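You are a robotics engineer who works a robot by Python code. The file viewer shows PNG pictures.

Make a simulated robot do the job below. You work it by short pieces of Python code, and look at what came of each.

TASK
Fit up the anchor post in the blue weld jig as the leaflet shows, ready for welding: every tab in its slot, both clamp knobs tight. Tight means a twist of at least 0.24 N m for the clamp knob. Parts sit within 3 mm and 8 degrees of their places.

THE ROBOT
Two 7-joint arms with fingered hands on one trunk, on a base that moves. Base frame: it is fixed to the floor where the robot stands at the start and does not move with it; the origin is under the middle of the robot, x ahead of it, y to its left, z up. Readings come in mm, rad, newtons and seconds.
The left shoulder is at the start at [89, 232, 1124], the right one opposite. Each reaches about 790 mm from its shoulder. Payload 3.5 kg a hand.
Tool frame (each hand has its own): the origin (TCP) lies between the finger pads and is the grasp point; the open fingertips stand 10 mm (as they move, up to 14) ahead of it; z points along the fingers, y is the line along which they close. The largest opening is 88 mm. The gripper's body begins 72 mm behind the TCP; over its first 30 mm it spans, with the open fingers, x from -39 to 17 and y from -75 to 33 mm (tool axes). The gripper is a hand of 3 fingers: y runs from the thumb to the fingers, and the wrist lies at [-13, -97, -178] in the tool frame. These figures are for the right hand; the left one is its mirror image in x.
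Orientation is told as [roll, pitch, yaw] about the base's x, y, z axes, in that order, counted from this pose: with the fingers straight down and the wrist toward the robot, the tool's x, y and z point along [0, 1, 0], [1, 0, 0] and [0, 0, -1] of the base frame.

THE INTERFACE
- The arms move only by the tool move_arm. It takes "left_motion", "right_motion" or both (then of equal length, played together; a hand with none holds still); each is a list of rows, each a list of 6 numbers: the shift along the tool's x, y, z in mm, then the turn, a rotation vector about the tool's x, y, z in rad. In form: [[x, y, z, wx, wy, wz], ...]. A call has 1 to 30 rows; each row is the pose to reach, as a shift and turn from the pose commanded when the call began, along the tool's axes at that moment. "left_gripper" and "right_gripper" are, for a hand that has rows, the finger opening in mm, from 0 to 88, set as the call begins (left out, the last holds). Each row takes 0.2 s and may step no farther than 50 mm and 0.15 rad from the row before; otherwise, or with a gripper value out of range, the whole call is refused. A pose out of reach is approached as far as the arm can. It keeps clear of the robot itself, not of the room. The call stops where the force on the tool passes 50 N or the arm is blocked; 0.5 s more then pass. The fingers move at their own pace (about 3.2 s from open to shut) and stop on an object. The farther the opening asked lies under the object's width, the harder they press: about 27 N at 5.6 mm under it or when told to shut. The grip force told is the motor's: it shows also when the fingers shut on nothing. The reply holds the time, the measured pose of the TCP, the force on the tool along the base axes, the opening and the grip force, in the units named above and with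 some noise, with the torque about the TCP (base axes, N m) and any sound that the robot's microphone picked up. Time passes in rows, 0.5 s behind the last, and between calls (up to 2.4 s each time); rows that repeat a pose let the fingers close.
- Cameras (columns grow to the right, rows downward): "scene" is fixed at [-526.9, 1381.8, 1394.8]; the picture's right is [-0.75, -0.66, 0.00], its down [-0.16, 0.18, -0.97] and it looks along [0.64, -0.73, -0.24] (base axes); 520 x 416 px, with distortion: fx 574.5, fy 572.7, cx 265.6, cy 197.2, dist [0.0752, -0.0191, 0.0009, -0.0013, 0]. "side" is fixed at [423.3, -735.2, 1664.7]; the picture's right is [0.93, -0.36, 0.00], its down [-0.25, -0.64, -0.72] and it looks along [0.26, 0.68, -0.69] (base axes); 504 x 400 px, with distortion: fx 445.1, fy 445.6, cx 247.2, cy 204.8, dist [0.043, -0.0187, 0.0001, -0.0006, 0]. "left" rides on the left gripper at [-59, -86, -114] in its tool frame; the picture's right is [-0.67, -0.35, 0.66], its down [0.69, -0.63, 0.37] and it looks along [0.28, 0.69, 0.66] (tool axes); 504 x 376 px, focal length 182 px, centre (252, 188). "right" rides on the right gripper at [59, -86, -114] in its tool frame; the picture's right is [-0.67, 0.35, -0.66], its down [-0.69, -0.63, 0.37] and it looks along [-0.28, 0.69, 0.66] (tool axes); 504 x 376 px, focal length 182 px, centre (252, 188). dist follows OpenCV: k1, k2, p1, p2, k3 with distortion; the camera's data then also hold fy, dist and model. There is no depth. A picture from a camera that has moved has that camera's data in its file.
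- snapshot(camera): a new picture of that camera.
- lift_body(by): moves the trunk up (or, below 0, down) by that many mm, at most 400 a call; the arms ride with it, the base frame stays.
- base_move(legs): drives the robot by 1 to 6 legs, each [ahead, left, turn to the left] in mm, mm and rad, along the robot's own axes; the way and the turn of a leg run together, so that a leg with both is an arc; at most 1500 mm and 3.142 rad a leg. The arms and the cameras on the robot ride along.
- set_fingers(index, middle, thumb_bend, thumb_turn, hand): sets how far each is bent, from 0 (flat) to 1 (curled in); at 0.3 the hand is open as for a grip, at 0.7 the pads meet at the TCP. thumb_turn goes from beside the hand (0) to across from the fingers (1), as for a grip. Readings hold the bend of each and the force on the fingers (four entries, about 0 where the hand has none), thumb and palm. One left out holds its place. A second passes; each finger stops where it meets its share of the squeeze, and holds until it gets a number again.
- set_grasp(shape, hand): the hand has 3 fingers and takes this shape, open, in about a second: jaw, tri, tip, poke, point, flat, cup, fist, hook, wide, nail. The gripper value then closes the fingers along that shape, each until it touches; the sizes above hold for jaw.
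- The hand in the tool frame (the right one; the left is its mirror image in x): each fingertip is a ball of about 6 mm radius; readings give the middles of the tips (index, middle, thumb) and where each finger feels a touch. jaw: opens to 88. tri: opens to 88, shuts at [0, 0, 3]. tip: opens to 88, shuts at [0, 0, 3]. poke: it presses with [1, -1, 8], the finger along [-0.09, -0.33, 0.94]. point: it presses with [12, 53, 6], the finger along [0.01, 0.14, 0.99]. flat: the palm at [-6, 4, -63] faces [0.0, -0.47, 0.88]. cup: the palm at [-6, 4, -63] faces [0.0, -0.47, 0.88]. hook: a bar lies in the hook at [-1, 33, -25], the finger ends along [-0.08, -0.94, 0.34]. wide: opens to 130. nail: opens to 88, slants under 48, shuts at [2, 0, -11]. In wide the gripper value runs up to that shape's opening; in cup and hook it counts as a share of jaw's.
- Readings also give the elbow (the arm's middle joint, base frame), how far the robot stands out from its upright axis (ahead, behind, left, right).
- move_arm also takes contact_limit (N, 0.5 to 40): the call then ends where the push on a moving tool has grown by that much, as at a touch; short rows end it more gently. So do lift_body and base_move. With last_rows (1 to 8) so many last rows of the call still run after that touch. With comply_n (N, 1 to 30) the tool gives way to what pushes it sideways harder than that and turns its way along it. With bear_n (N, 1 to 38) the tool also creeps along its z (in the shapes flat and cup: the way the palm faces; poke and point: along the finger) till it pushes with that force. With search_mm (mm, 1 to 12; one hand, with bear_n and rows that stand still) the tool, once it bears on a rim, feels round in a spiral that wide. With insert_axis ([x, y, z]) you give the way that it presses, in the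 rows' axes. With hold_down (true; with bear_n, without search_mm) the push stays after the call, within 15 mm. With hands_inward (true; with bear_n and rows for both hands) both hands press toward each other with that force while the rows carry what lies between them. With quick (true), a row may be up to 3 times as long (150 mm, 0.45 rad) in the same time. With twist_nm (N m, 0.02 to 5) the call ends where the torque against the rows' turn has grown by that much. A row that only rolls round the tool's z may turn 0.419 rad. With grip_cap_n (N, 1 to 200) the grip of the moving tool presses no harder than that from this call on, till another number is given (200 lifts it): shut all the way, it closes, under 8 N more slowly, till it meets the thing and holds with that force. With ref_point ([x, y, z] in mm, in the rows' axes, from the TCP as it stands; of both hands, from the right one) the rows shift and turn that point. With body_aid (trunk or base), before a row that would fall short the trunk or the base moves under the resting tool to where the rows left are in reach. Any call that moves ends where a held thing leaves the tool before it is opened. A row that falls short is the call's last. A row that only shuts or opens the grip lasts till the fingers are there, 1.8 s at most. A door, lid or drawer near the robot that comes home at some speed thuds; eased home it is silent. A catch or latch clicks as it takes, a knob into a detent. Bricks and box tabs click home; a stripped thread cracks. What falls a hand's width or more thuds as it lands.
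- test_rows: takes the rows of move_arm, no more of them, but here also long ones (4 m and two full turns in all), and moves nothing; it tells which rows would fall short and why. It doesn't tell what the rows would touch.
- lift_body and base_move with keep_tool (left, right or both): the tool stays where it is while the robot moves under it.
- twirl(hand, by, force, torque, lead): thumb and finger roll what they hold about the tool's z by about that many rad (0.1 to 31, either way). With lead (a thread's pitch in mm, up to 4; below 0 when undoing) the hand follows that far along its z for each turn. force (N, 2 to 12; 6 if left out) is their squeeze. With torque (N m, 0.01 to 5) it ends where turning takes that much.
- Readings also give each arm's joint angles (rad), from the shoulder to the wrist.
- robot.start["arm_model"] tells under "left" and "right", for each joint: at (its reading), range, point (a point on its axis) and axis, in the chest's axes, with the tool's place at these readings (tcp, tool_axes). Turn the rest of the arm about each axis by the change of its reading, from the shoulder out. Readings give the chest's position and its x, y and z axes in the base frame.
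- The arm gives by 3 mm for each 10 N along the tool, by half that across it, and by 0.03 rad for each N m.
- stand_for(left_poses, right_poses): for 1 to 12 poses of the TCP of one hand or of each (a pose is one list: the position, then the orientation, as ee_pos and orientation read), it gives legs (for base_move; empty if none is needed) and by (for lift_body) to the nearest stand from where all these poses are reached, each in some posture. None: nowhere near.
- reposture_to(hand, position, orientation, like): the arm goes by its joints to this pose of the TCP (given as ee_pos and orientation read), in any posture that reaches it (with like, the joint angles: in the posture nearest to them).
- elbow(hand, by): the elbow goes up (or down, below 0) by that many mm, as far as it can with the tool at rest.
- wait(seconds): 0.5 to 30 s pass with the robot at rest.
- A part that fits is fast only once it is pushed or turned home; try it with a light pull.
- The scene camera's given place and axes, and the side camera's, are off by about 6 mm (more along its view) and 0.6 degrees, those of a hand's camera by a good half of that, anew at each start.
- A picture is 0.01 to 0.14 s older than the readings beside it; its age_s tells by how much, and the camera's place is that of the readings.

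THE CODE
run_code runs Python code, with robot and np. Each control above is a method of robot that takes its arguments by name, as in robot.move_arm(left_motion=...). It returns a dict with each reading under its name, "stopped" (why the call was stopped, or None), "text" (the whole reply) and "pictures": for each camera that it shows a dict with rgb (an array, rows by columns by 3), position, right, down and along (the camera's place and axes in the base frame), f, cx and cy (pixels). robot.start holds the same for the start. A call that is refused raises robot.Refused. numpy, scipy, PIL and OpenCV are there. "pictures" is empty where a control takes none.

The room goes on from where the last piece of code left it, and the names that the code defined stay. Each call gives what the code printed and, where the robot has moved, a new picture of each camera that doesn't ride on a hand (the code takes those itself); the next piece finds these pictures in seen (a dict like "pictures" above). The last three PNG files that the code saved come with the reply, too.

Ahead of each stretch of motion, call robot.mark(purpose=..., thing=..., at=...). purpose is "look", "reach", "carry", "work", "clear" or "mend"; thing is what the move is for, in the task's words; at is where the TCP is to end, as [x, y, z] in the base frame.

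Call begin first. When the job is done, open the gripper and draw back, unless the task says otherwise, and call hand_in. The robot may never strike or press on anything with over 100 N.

Request:
begin()

```text
The code runs in /workdir/runs/start0.
t: 0.0
left_ee_pos: [457.6, 122.5, 1131.3]
left_orientation: [-0.001, 0.001, 0.001]
left_force: [-0.2, -0.2, -0.5]
left_torque: [0.02, -0.01, 0.0]
left_opening: 87.7
left_grasp_force: 0.0
left_shape: jaw
left_bend: [0.3, 0.3, 0.3, 0.97]
left_finger forces: [0.0, 0.0, 0.0, 0.0, 0.0, 0.0]
left_fingertips: [[-4.9, 49.0, 1.5], [8.7, 50.0, 3.6], [0.3, -50.0, 0.7]]
left_joint angles: [2.033, 1.192, -1.124, 2.108, 2.159, -1.988, 2.037]
left_elbow: [300.6, 406.6, 1249.8]
right_ee_pos: [492.1, -273.4, 1150.7]
right_orientation: [0.0, 0.002, 0.0]
right_force: [0.1, 0.5, -0.4]
right_torque: [0.0, 0.0, -0.03]
right_opening: 87.8
right_grasp_force: 0.1
right_shape: jaw
right_bend: [0.3, 0.3, 0.3, 0.97]
right_finger forces: [0.0, 0.1, 0.0, 0.0, 0.0, 0.1]
right_fingertips: [[5.2, 48.2, 1.7], [-8.6, 50.1, 2.9], [-0.3, -50.3, 1.3]]
right_joint angles: [1.709, 1.531, -0.845, 1.972, -2.218, 1.904, -2.873]
right_elbow: [226.6, -489.3, 1208.2]
trunk travel left (down, up): [-186.0, 268.0]
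robot x, y, heading: [1.7, -0.0, 0.002]
stands out: [556.0, 230.0, 471.0, 554.0]
chest position: [30.6, 0.3, 1107.4]
chest axes: [[0.9812, 0.0001, -0.1928], [0.0, 1.0, 0.0005], [0.1928, -0.0005, 0.9812]]
at 0 s; pictures: scene, side
```

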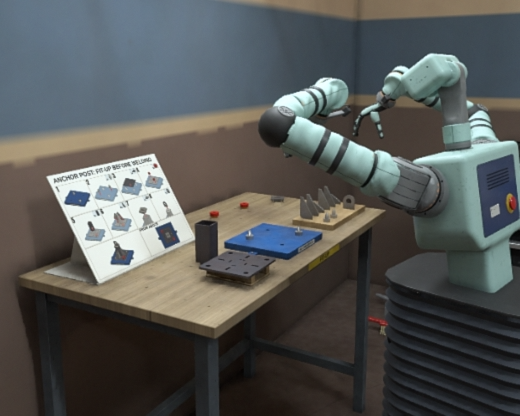

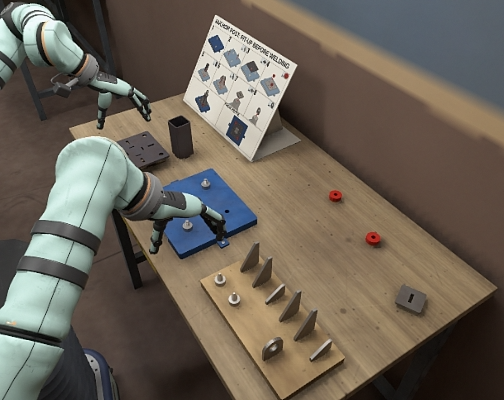

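```python
from PIL import Image
import cv2
print(robot.start.keys())
def save(p,name,scale=2,box=None):
    im=Image.fromarray(p['rgb'] if isinstance(p,dict) else p)
    if box: im=im.crop(box)
    im=im.resize((int(im.width*scale),int(im.height*scale)),Image.LANCZOS)
    im.save(name)
def snap(c):
    r=robot.snapshot(camera=c)
    return r['pictures'][c]
P0={c:snap(c) for c in ['scene','side','left','right']}
for c in P0: print(c,{k:v for k,v in P0[c].items() if k!='rgb'})
save(P0['left'],'l.png',2.5);save(P0['right'],'r.png',2.5)
save(P0['scene'],'s.png',7,(40,145,200,290))
print(robot.start['arm_model'])
```

```text
dict_keys(['stopped', 'text', 't', 'left_ee_pos', 'left_orientation', 'left_force', 'left_torque', 'left_opening', 'left_grasp_force', 'left_shape', 'left_bend', 'left_finger forces', 'left_fingertips', 'left_joint angles', 'left_elbow', 'right_ee_pos', 'right_orientation', 'right_force', 'right_torque', 'right_opening', 'right_grasp_force', 'right_shape', 'right_bend', 'right_finger forces', 'right_fingertips', 'right_joint angles', 'right_elbow', 'trunk travel left (down, up)', 'robot x, y, heading', 'stands out', 'chest position', 'chest axes', 'pictures', 'arm_model'])
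scene {'position': array([-526.9, 1381.8, 1394.8]), 'right': array([-0.7484, -0.6633,  0.    ]), 'down': array([-0.1588,  0.1792, -0.9709]), 'along': array([ 0.644 , -0.7266, -0.2394]), 'f': 574.5, 'cx': 265.6, 'cy': 197.2, 'fy': 572.7, 'dist': array([ 0.0752, -0.0191,  0.0009, -0.0013,  0.    ]), 'model': 'radial', 'age_s': 0.107}
side {'position': array([ 423.3, -735.2, 1664.7]), 'right': array([ 0.9341, -0.3571,  0.    ]), 'down': array([-0.2461, -0.6437, -0.7246]), 'along': array([ 0.2587,  0.6769, -0.6891]), 'f': 445.1, 'cx': 247.2, 'cy': 204.8, 'fy': 445.6, 'dist': array([ 0.043 , -0.0187,  0.0001, -0.0006,  0.    ]), 'model': 'radial', 'age_s': 0.08}
left {'position': array([ 372.4,   62.3, 1244.5]), 'right': array([-0.3487, -0.6701, -0.6552]), 'down': array([-0.6312,  0.6847, -0.3643]), 'along': array([ 0.6928,  0.2865, -0.6617]), 'f': 182.0, 'cx': 252.0, 'cy': 188.0, 'age_s': 0.028}
right {'position': array([ 406.5, -214. , 1266.2]), 'right': array([ 0.3496, -0.6705,  0.6545]), 'down': array([-0.6301, -0.6852, -0.3654]), 'along': array([ 0.6934, -0.2846, -0.662 ]), 'f': 182.0, 'cx': 252.0, 'cy': 188.0, 'age_s': 0.033}
{'left': {'at': [2.03261, 1.19136, -1.12364, 2.10749, 2.15827, -1.98845, 2.03697], 'range': [[-1.15192, 2.96706], [-0.40143, 2.56563], [-2.56563, 2.56563], [0.03491, 2.51327], [-2.86234, 2.86234], [-2.86234, 2.86234], [-3.00197, 3.00197]], 'point': [[36.1, 173.6, 0.6], [53.9, 232.5, 28.1], [104.5, 292.1, 73.2], [235.3, 409.8, 192.9], [263.5, 325.5, 228.9], [280.2, 134.9, 263.3], [321.2, 134.9, 226.7]], 'axis': [[0.0009, -0.9555, -0.295], [-0.4485, -0.2641, 0.8539], [-0.5609, -0.6607, -0.4989], [0.7053, -0.0657, -0.7059], [-0.0858, 0.9805, -0.177], [-0.8886, 0.3883, -0.244], [-0.7458, 0.0, 0.6662]], 'slides': [False, False, False, False, False, False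, False], 'tcp': [409.8, 122.2, 107.7], 'tool_axes': [[-0.0008, 1.0, -0.0009], [0.9809, 0.001, 0.1947], [0.1947, -0.0008, -0.9809]]}, 'right': {'at': [1.70903, 1.52978, -0.84491, 1.97257, -2.21744, 1.90346, -2.87229], 'range': [[-1.15192, 2.96706], [-0.40143, 2.56563], [-2.56563, 2.56563], [0.03491, 2.51327], [-2.86234, 2.86234], [-2.86234, 2.86234], [-3.00197, 3.00197]], 'point': [[36.1, -172.5, 0.8], [55.7, -233.1, 22.5], [85.6, -313.2, 51.8], [172.6, -486.8, 138.8], [227.3, -434.5, 197.8], [310.4, -284.4, 289.2], [351.4, -284.4, 252.6]], 'axis': [[-0.0011, -0.9552, 0.296], [0.1409, -0.2932, -0.9456], [0.33, -0.8866, 0.3241], [-0.725, -0.0182, 0.6886], [0.4274, 0.772, 0.4704], [0.2188, 0.8347, -0.5054], [0.7455, 0.0002, -0.6665]], 'slides': [False, False, False, False, False, False, False], 'tcp': [439.9, -271.7, 133.6], 'tool_axes': [[-0.0006, 1.0, -0.0003], [0.981, 0.0007, 0.1943], [0.1943, -0.0002, -0.981]]}}
at 0 s; pictures: l.png, r.png, s.png
```

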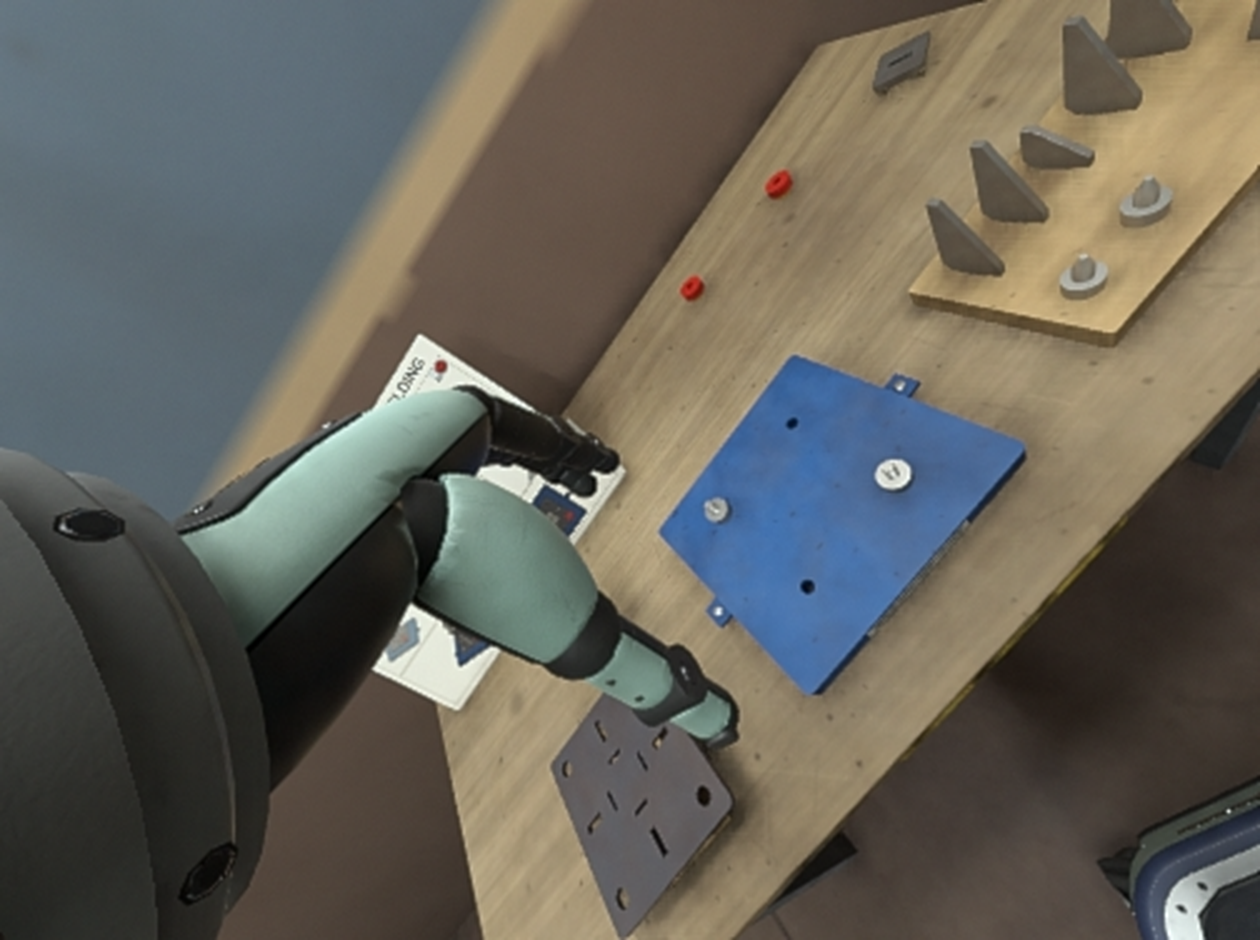

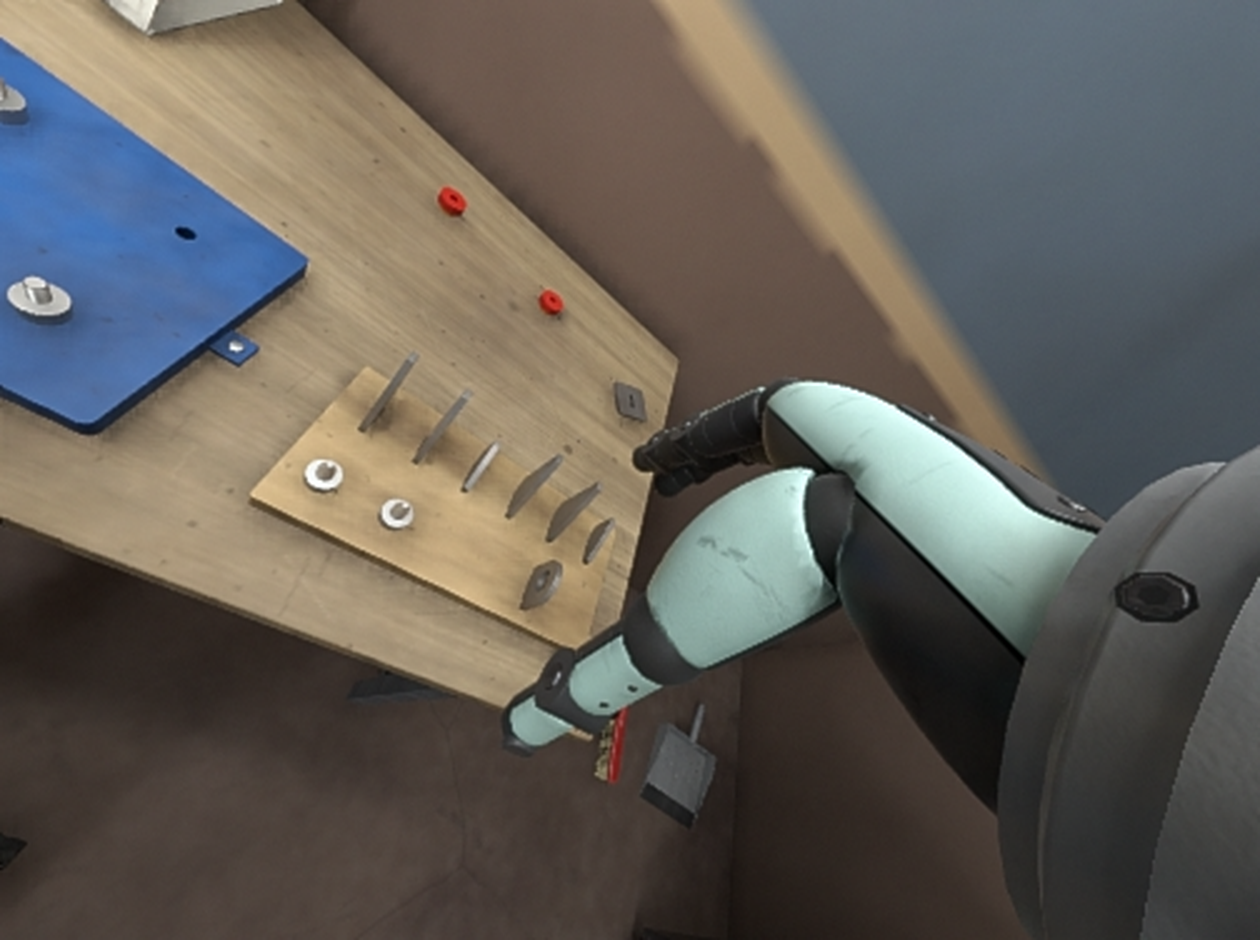

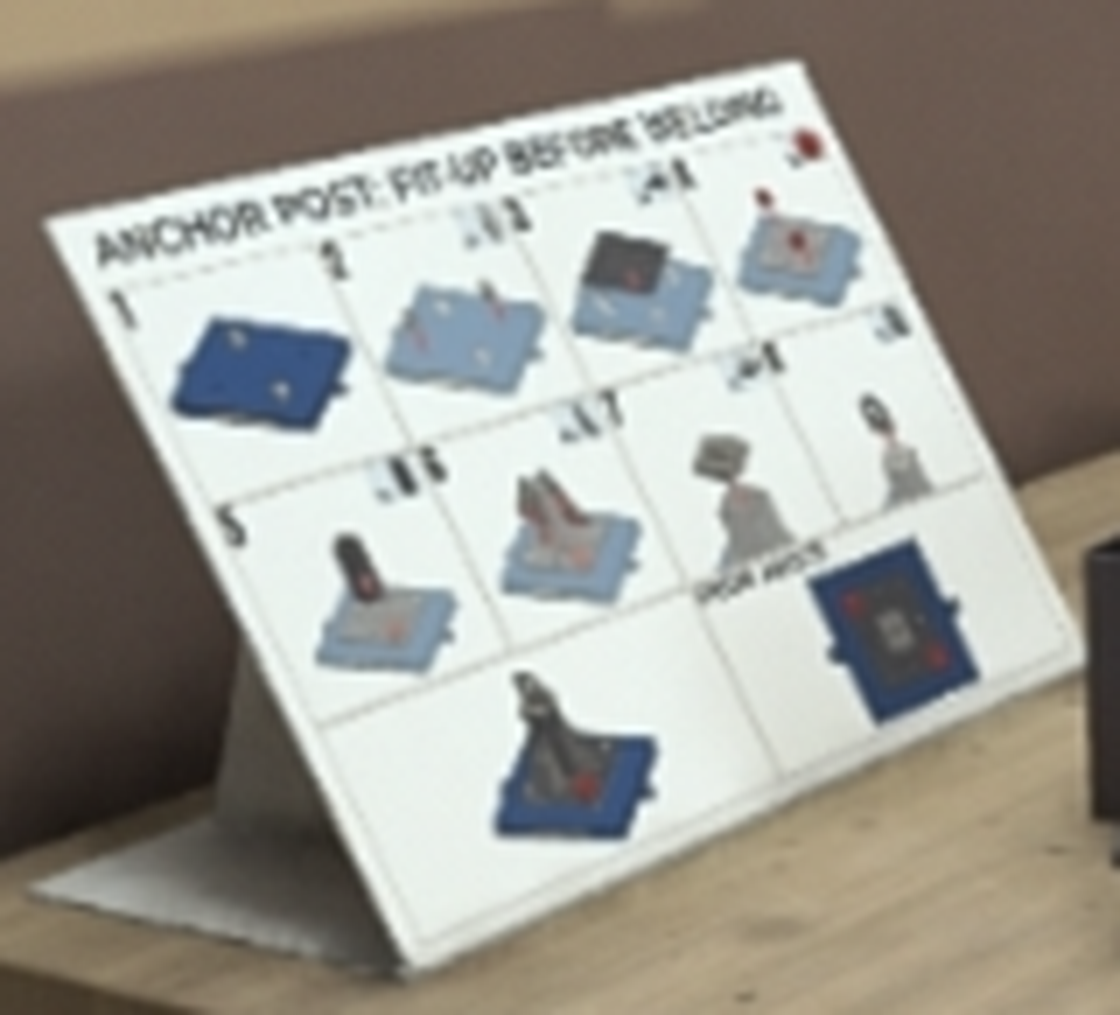

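```python
def avg(c,n=8):
    ps=[snap(c) for i in range(n)]
    p=dict(ps[-1]); p['rgb']=np.clip(np.mean([q['rgb'].astype(float) for q in ps],0)+.5,0,255).astype(np.uint8)
    for k in ['position','right','down','along']: p[k]=np.mean([q[k] for q in ps],0)
    return p
import time
t0=time.time()
A0={c:avg(c,10) for c in ['scene','side','left','right']}
print(time.time()-t0)
def camR(p):
    R=np.array([p['right'],p['down'],p['along']],float)
    u,s,vt=np.linalg.svd(R); return u@vt
def Kof(p): return np.array([[p['f'],0,p['cx']],[0,p.get('fy',p['f']),p['cy']],[0,0,1.]])
def Dof(p): return np.array(p.get('dist',np.zeros(5)),float)
def proj(p,X):
    X=np.atleast_2d(np.array(X,float)); Xc=(X-p['position'])@camR(p).T
    uv,_=cv2.projectPoints(Xc.reshape(-1,1,3),np.zeros(3),np.zeros(3),Kof(p),Dof(p))
    return uv.reshape(-1,2)
def ray(p,uv):
    n=cv2.undistortPoints(np.array(uv,float).reshape(-1,1,2),Kof(p),Dof(p)).reshape(2)
    d=camR(p).T@np.array([n[0],n[1],1.]); return d/np.linalg.norm(d)
def onz(p,uv,z):
    d=ray(p,uv); return p['position']+d*(z-p['position'][2])/d[2]
def tri(obs):
    A=np.zeros((3,3));b=np.zeros(3)
    for p,uv in obs:
        d=ray(p,uv);M=np.eye(3)-np.outer(d,d);A+=M;b+=M@p['position']
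    X=np.linalg.solve(A,b)
    return X,[np.round(proj(p,X)[0]-uv,1) for p,uv in obs]
save(A0['side'],'a.png',7,(175,5,305,170))
save(A0['side'],'b.png',4,(110,100,440,400))
save(A0['scene'],'c.png',6,(180,175,390,300))
```

```text
12.655147314071655
at 0 s; pictures: a.png, b.png, c.png
```

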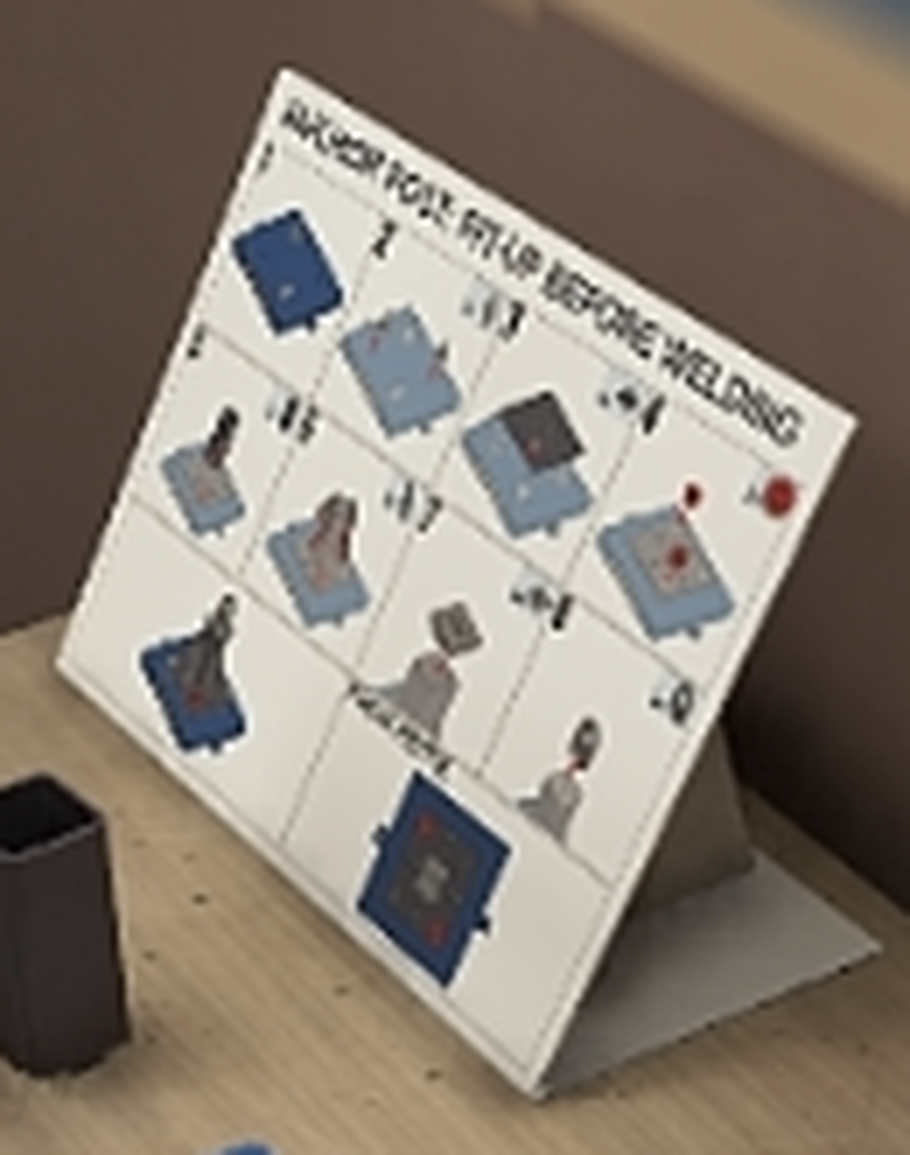

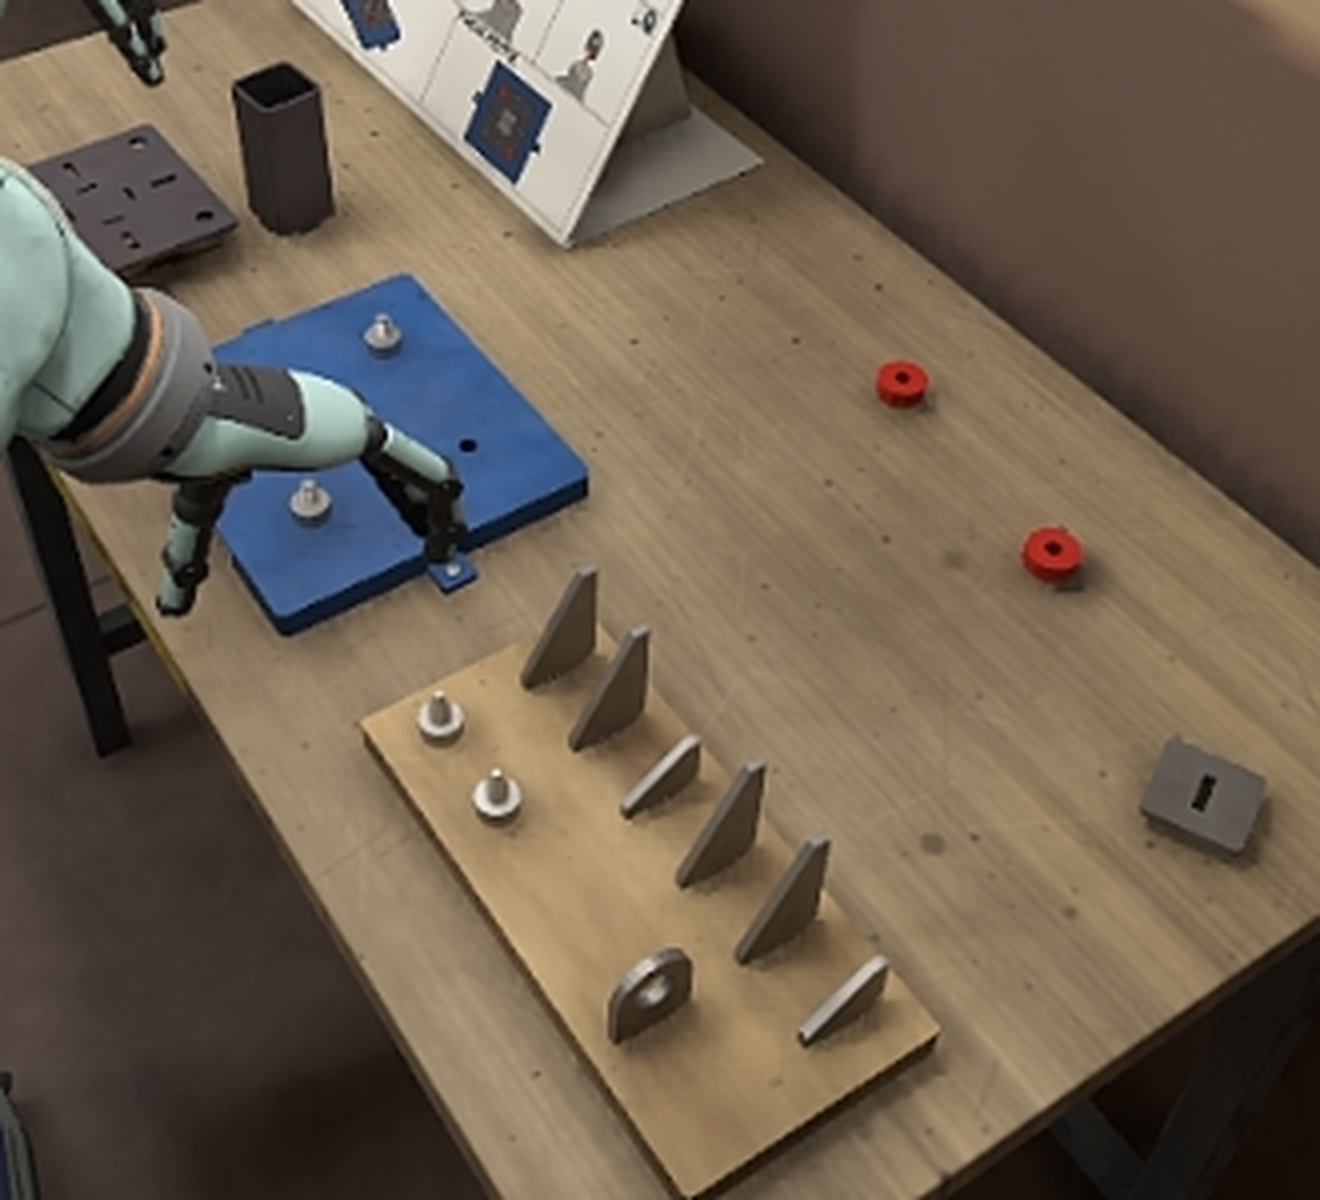

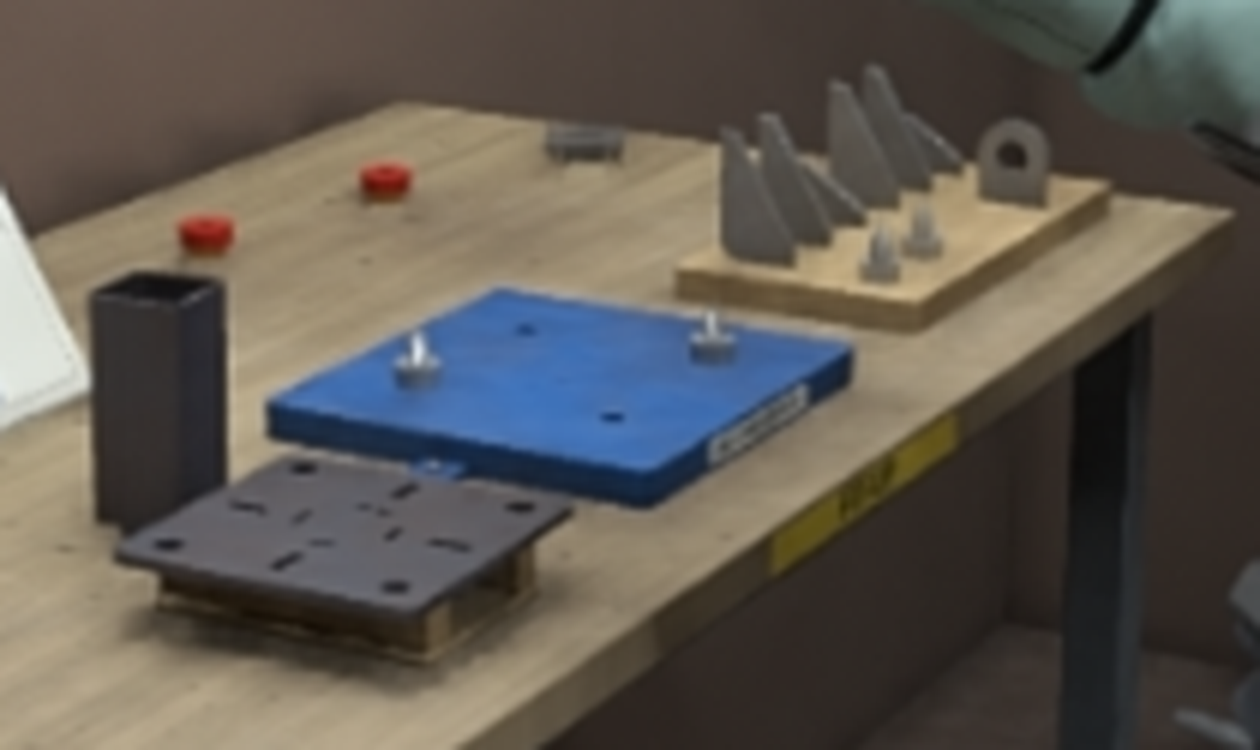

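```python
def px(box,scale,x,y): return np.array([box[0]+(x+.5)/scale-.5, box[1]+(y+.5)/scale-.5])
cs=[px((40,145),7,*q) for q in [(45,220),(801,60),(1098,660),(412,972)]]
cd=[px((175,5),7,*q) for q in [(283,66),(858,418),(536,1099),(55,662)]]
W,H=1400,1000
dst=np.float32([[0,0],[W,0],[W,H],[0,H]])
for n,c,p in (('a',cs,A0['scene']),('b',cd,A0['side'])):
    M=cv2.getPerspectiveTransform(np.float32(c),dst)
    Image.fromarray(cv2.warpPerspective(p['rgb'],M,(W,H),flags=cv2.INTER_LANCZOS4)).save(n+'.png')
for a,b in zip(cs,cd): print(tri([(A0['scene'],a),(A0['side'],b)]))
```

```text
(array([ 848.65339074,  674.22195486, 1104.19669949]), [array([-2. , -3.6]), array([-0.6,  3.4])])
(array([ 944.88499101,  264.0259221 , 1102.91955297]), [array([-1.9, -3.2]), array([-1.3,  4.5])])
(array([798.56696454, 230.63808044, 839.23929844]), [array([-3., -3.]), array([-2. ,  4.1])])
(array([701.27740958, 642.82704525, 842.76126104]), [array([-3.2, -3.7]), array([-1.3,  3.3])])
at 0 s; pictures: a.png, b.png
```

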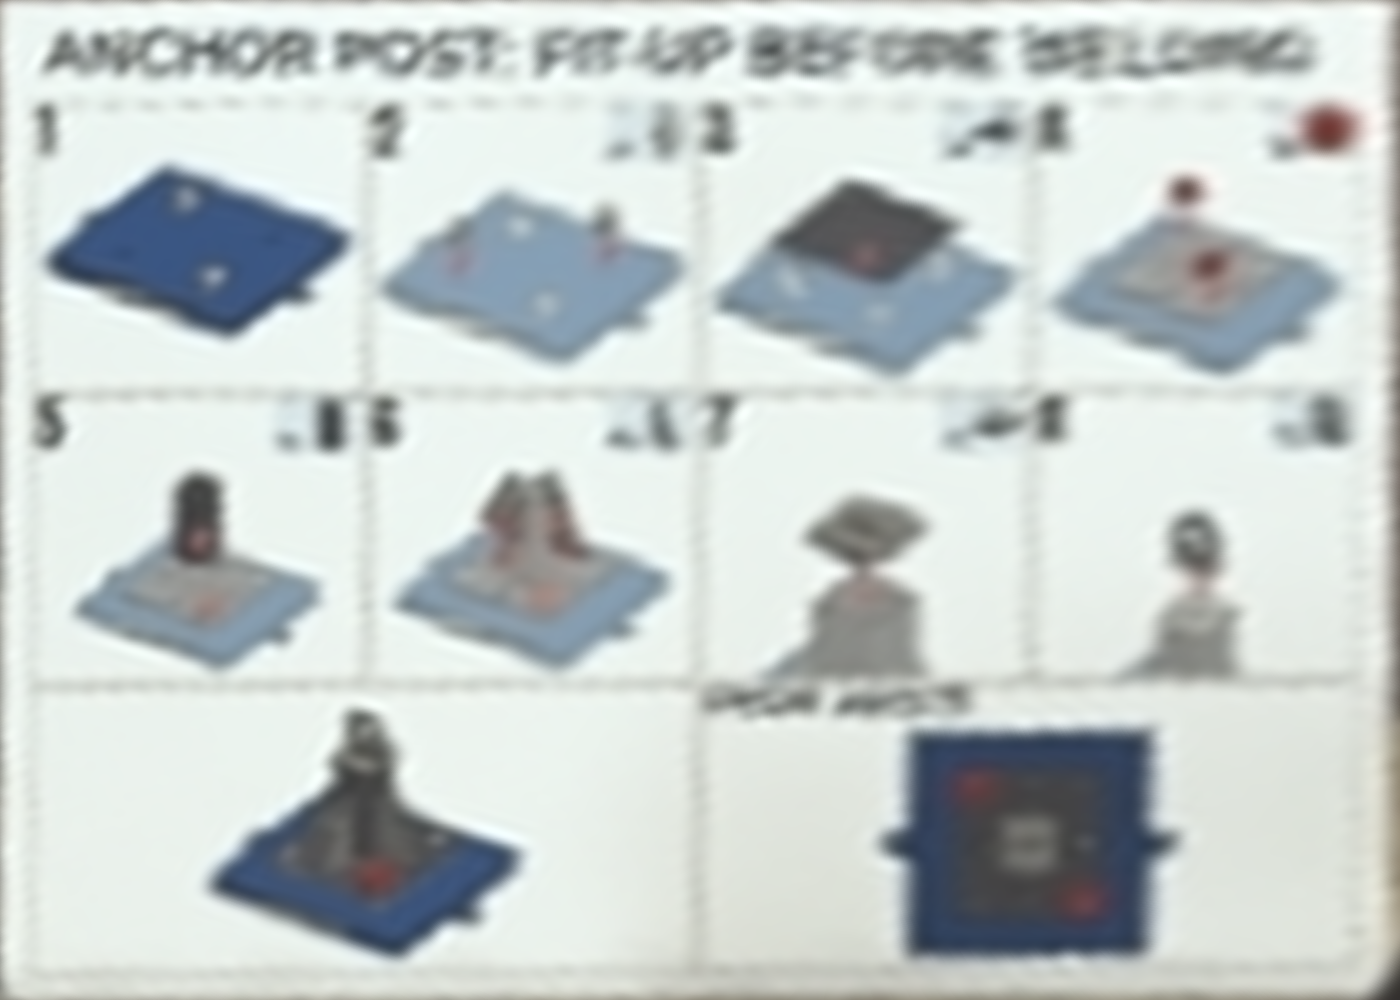

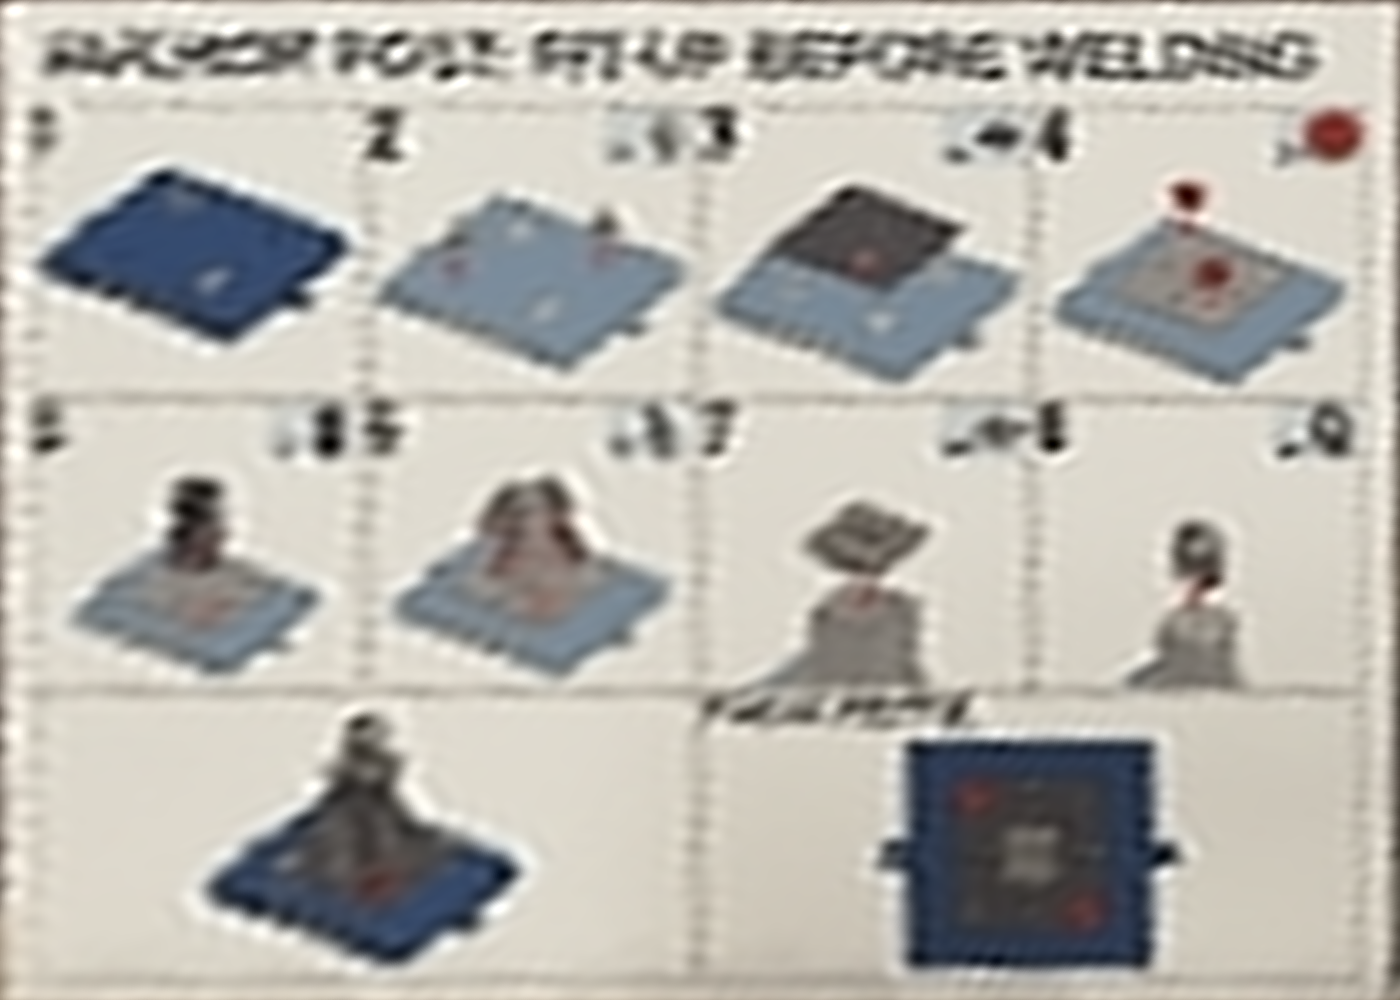

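```python
from PIL import ImageDraw
def view(p,name,box,scale,pts=None,lines=None,grid=10,gamma=1.0):
    rgb=p['rgb']
    if gamma!=1: rgb=(255*(rgb/255.)**gamma).astype(np.uint8)
    im=Image.fromarray(rgb).crop(box); im=im.resize((int(im.width*scale),int(im.height*scale)),Image.BICUBIC)
    d=ImageDraw.Draw(im)
    T=lambda u:((u[0]-box[0]+.5)*scale-.5,(u[1]-box[1]+.5)*scale-.5)
    if grid:
        for x in range(-(-box[0]//grid)*grid,box[2],grid):
            X=T((x,0))[0]; d.line([(X,0),(X,7)],fill=(255,255,0)); d.text((X-8,8),str(x),fill=(255,255,0))
        for y in range(-(-box[1]//grid)*grid,box[3],grid):
            Y=T((0,y))[1]; d.line([(0,Y),(7,Y)],fill=(255,255,0)); d.text((9,Y-5),str(y),fill=(255,255,0))
    if pts is not None:
        for u in proj(p,pts):
            X,Y=T(u); d.line([(X-5,Y),(X+5,Y)],fill=(0,255,0)); d.line([(X,Y-5),(X,Y+5)],fill=(0,255,0))
    if lines is not None:
        for L in lines:
            d.line([T(u) for u in proj(p,L)],fill=(0,255,0))
    im.save(name)
view(A0['left'],'a.png',(255,130,425,290),7)
view(A0['left'],'b.png',(350,0,504,150),7)
view(A0['left'],'c.png',(205,265,315,376),10)
```

```text
at 0 s; pictures: a.png, b.png, c.png
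```

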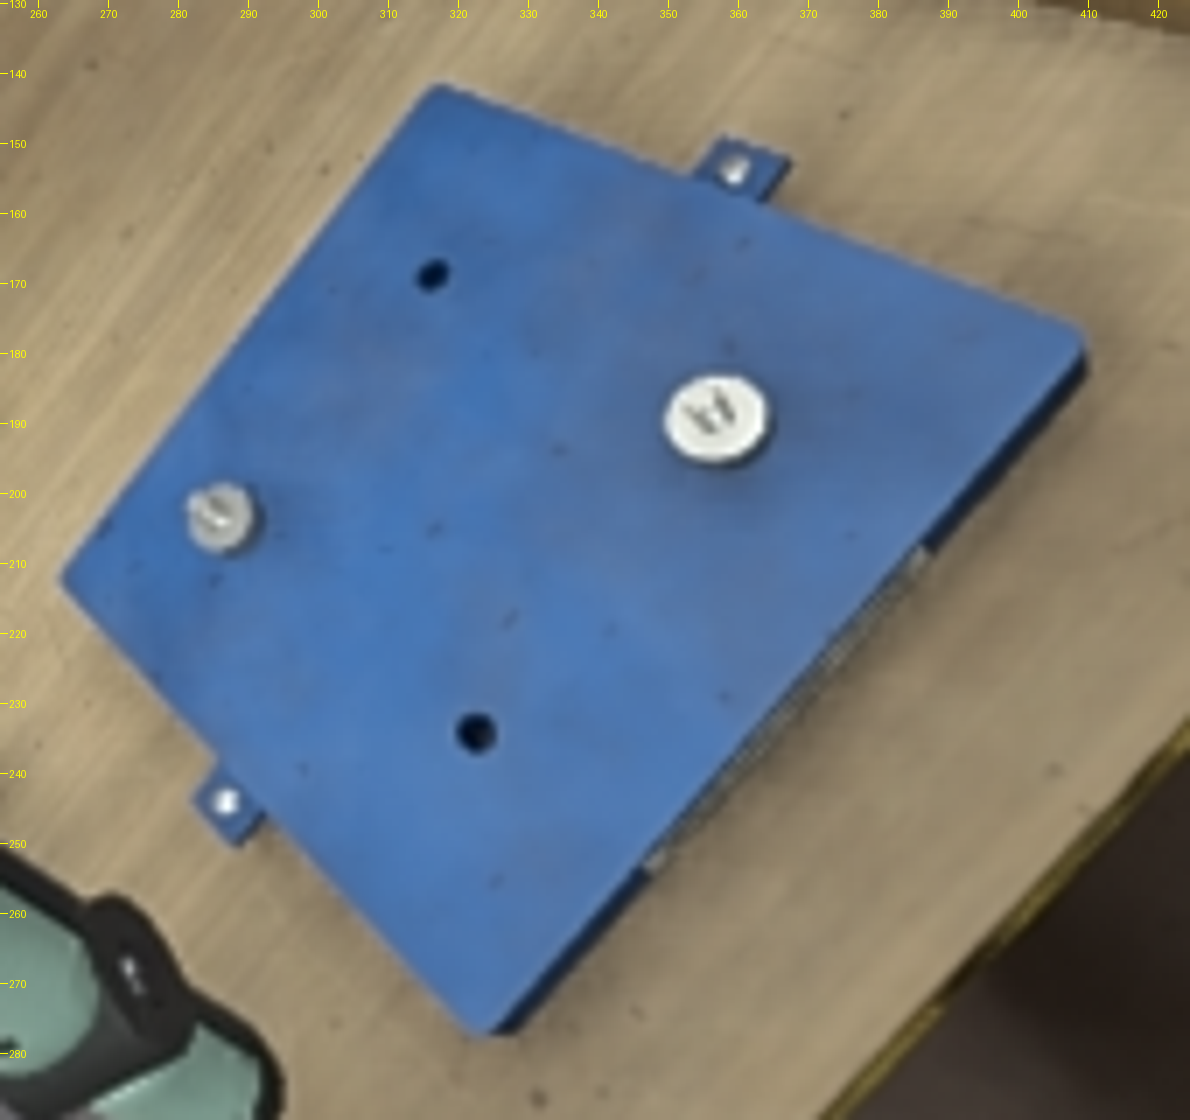

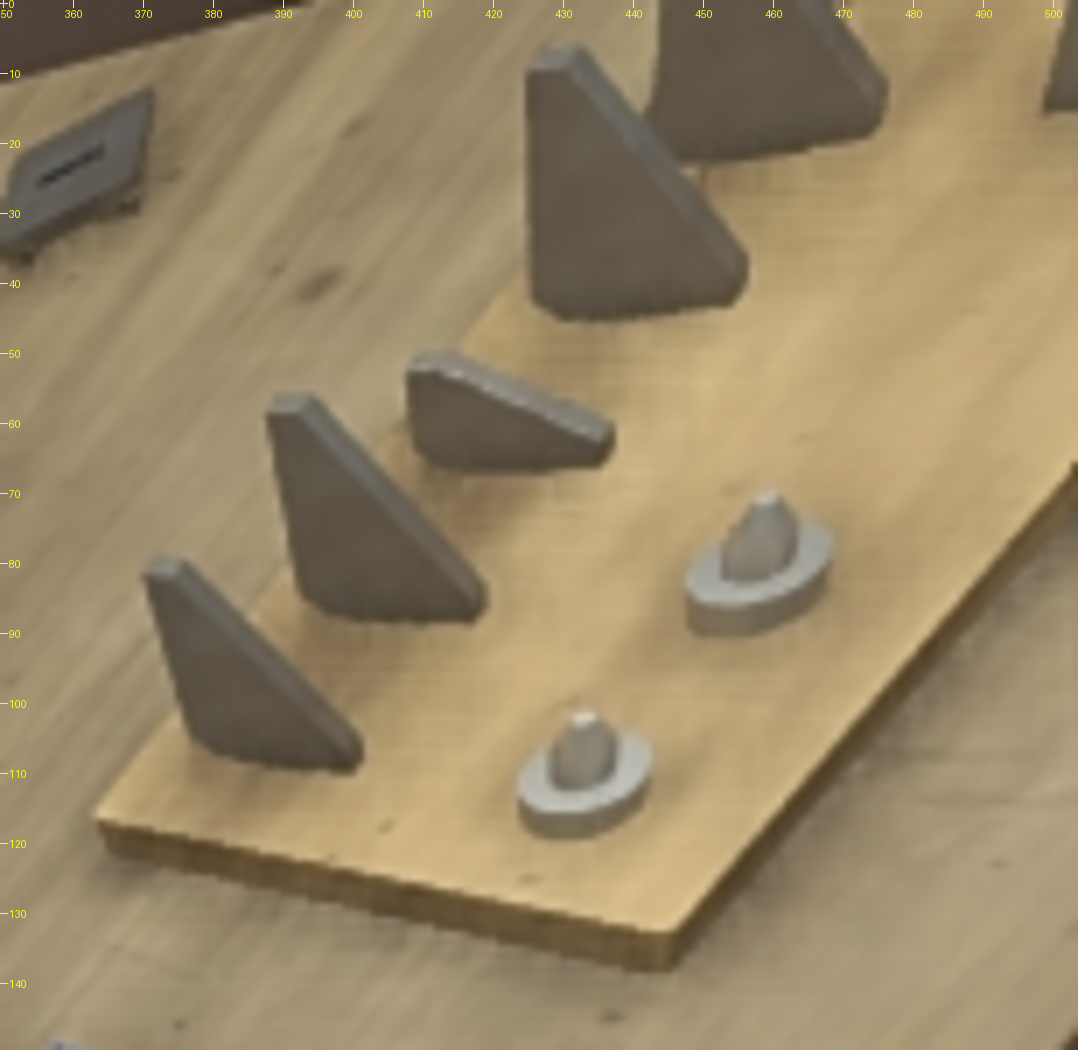

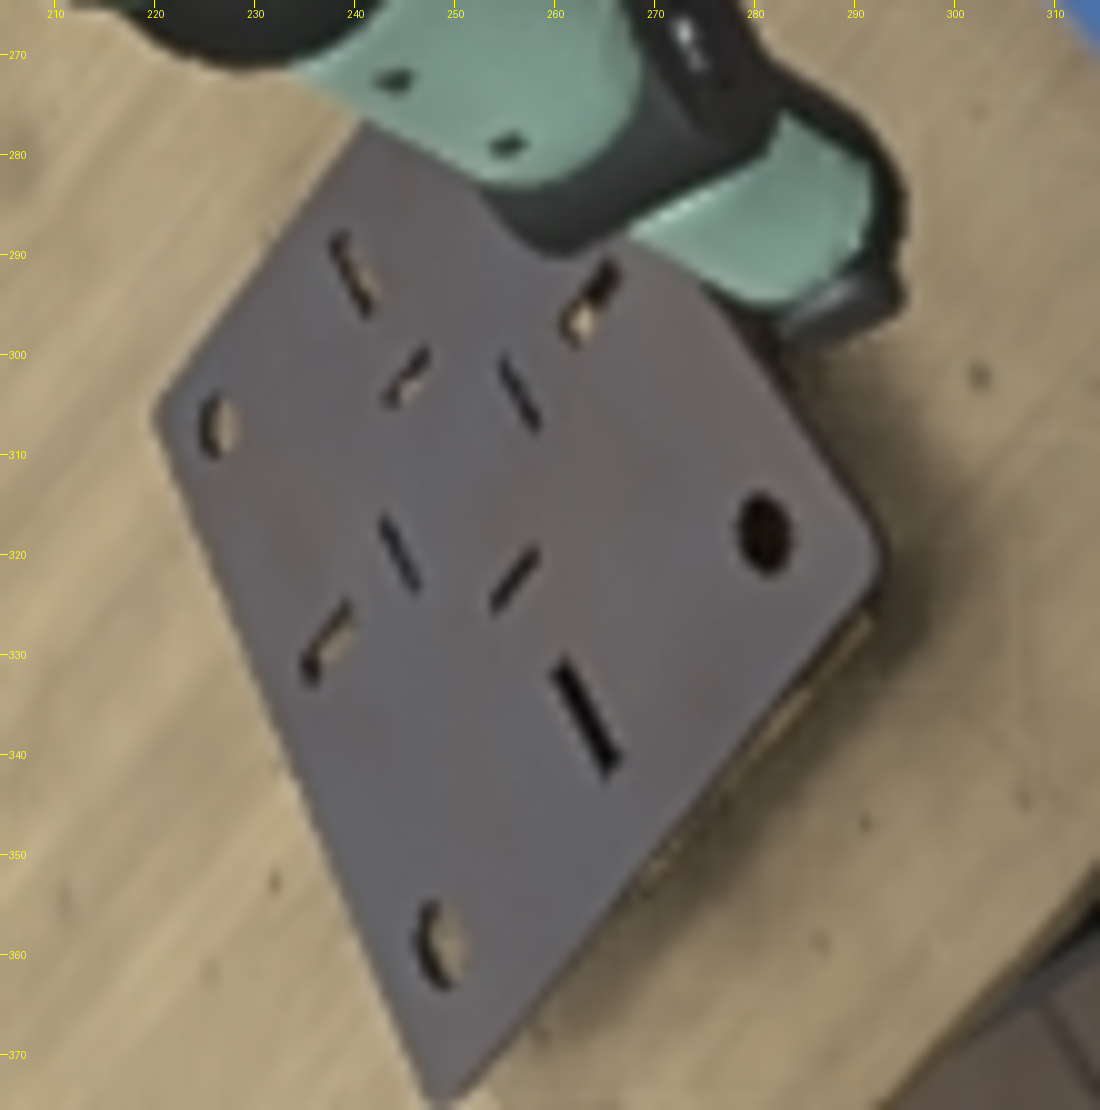

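```python
view(A0['right'],'a.png',(0,10,150,190),6)
view(A0['right'],'b.png',(90,120,280,270),7)
view(A0['side'],'c.png',(150,160,280,320),7)
```

```text
at 0 s; pictures: a.png, b.png, c.png
```

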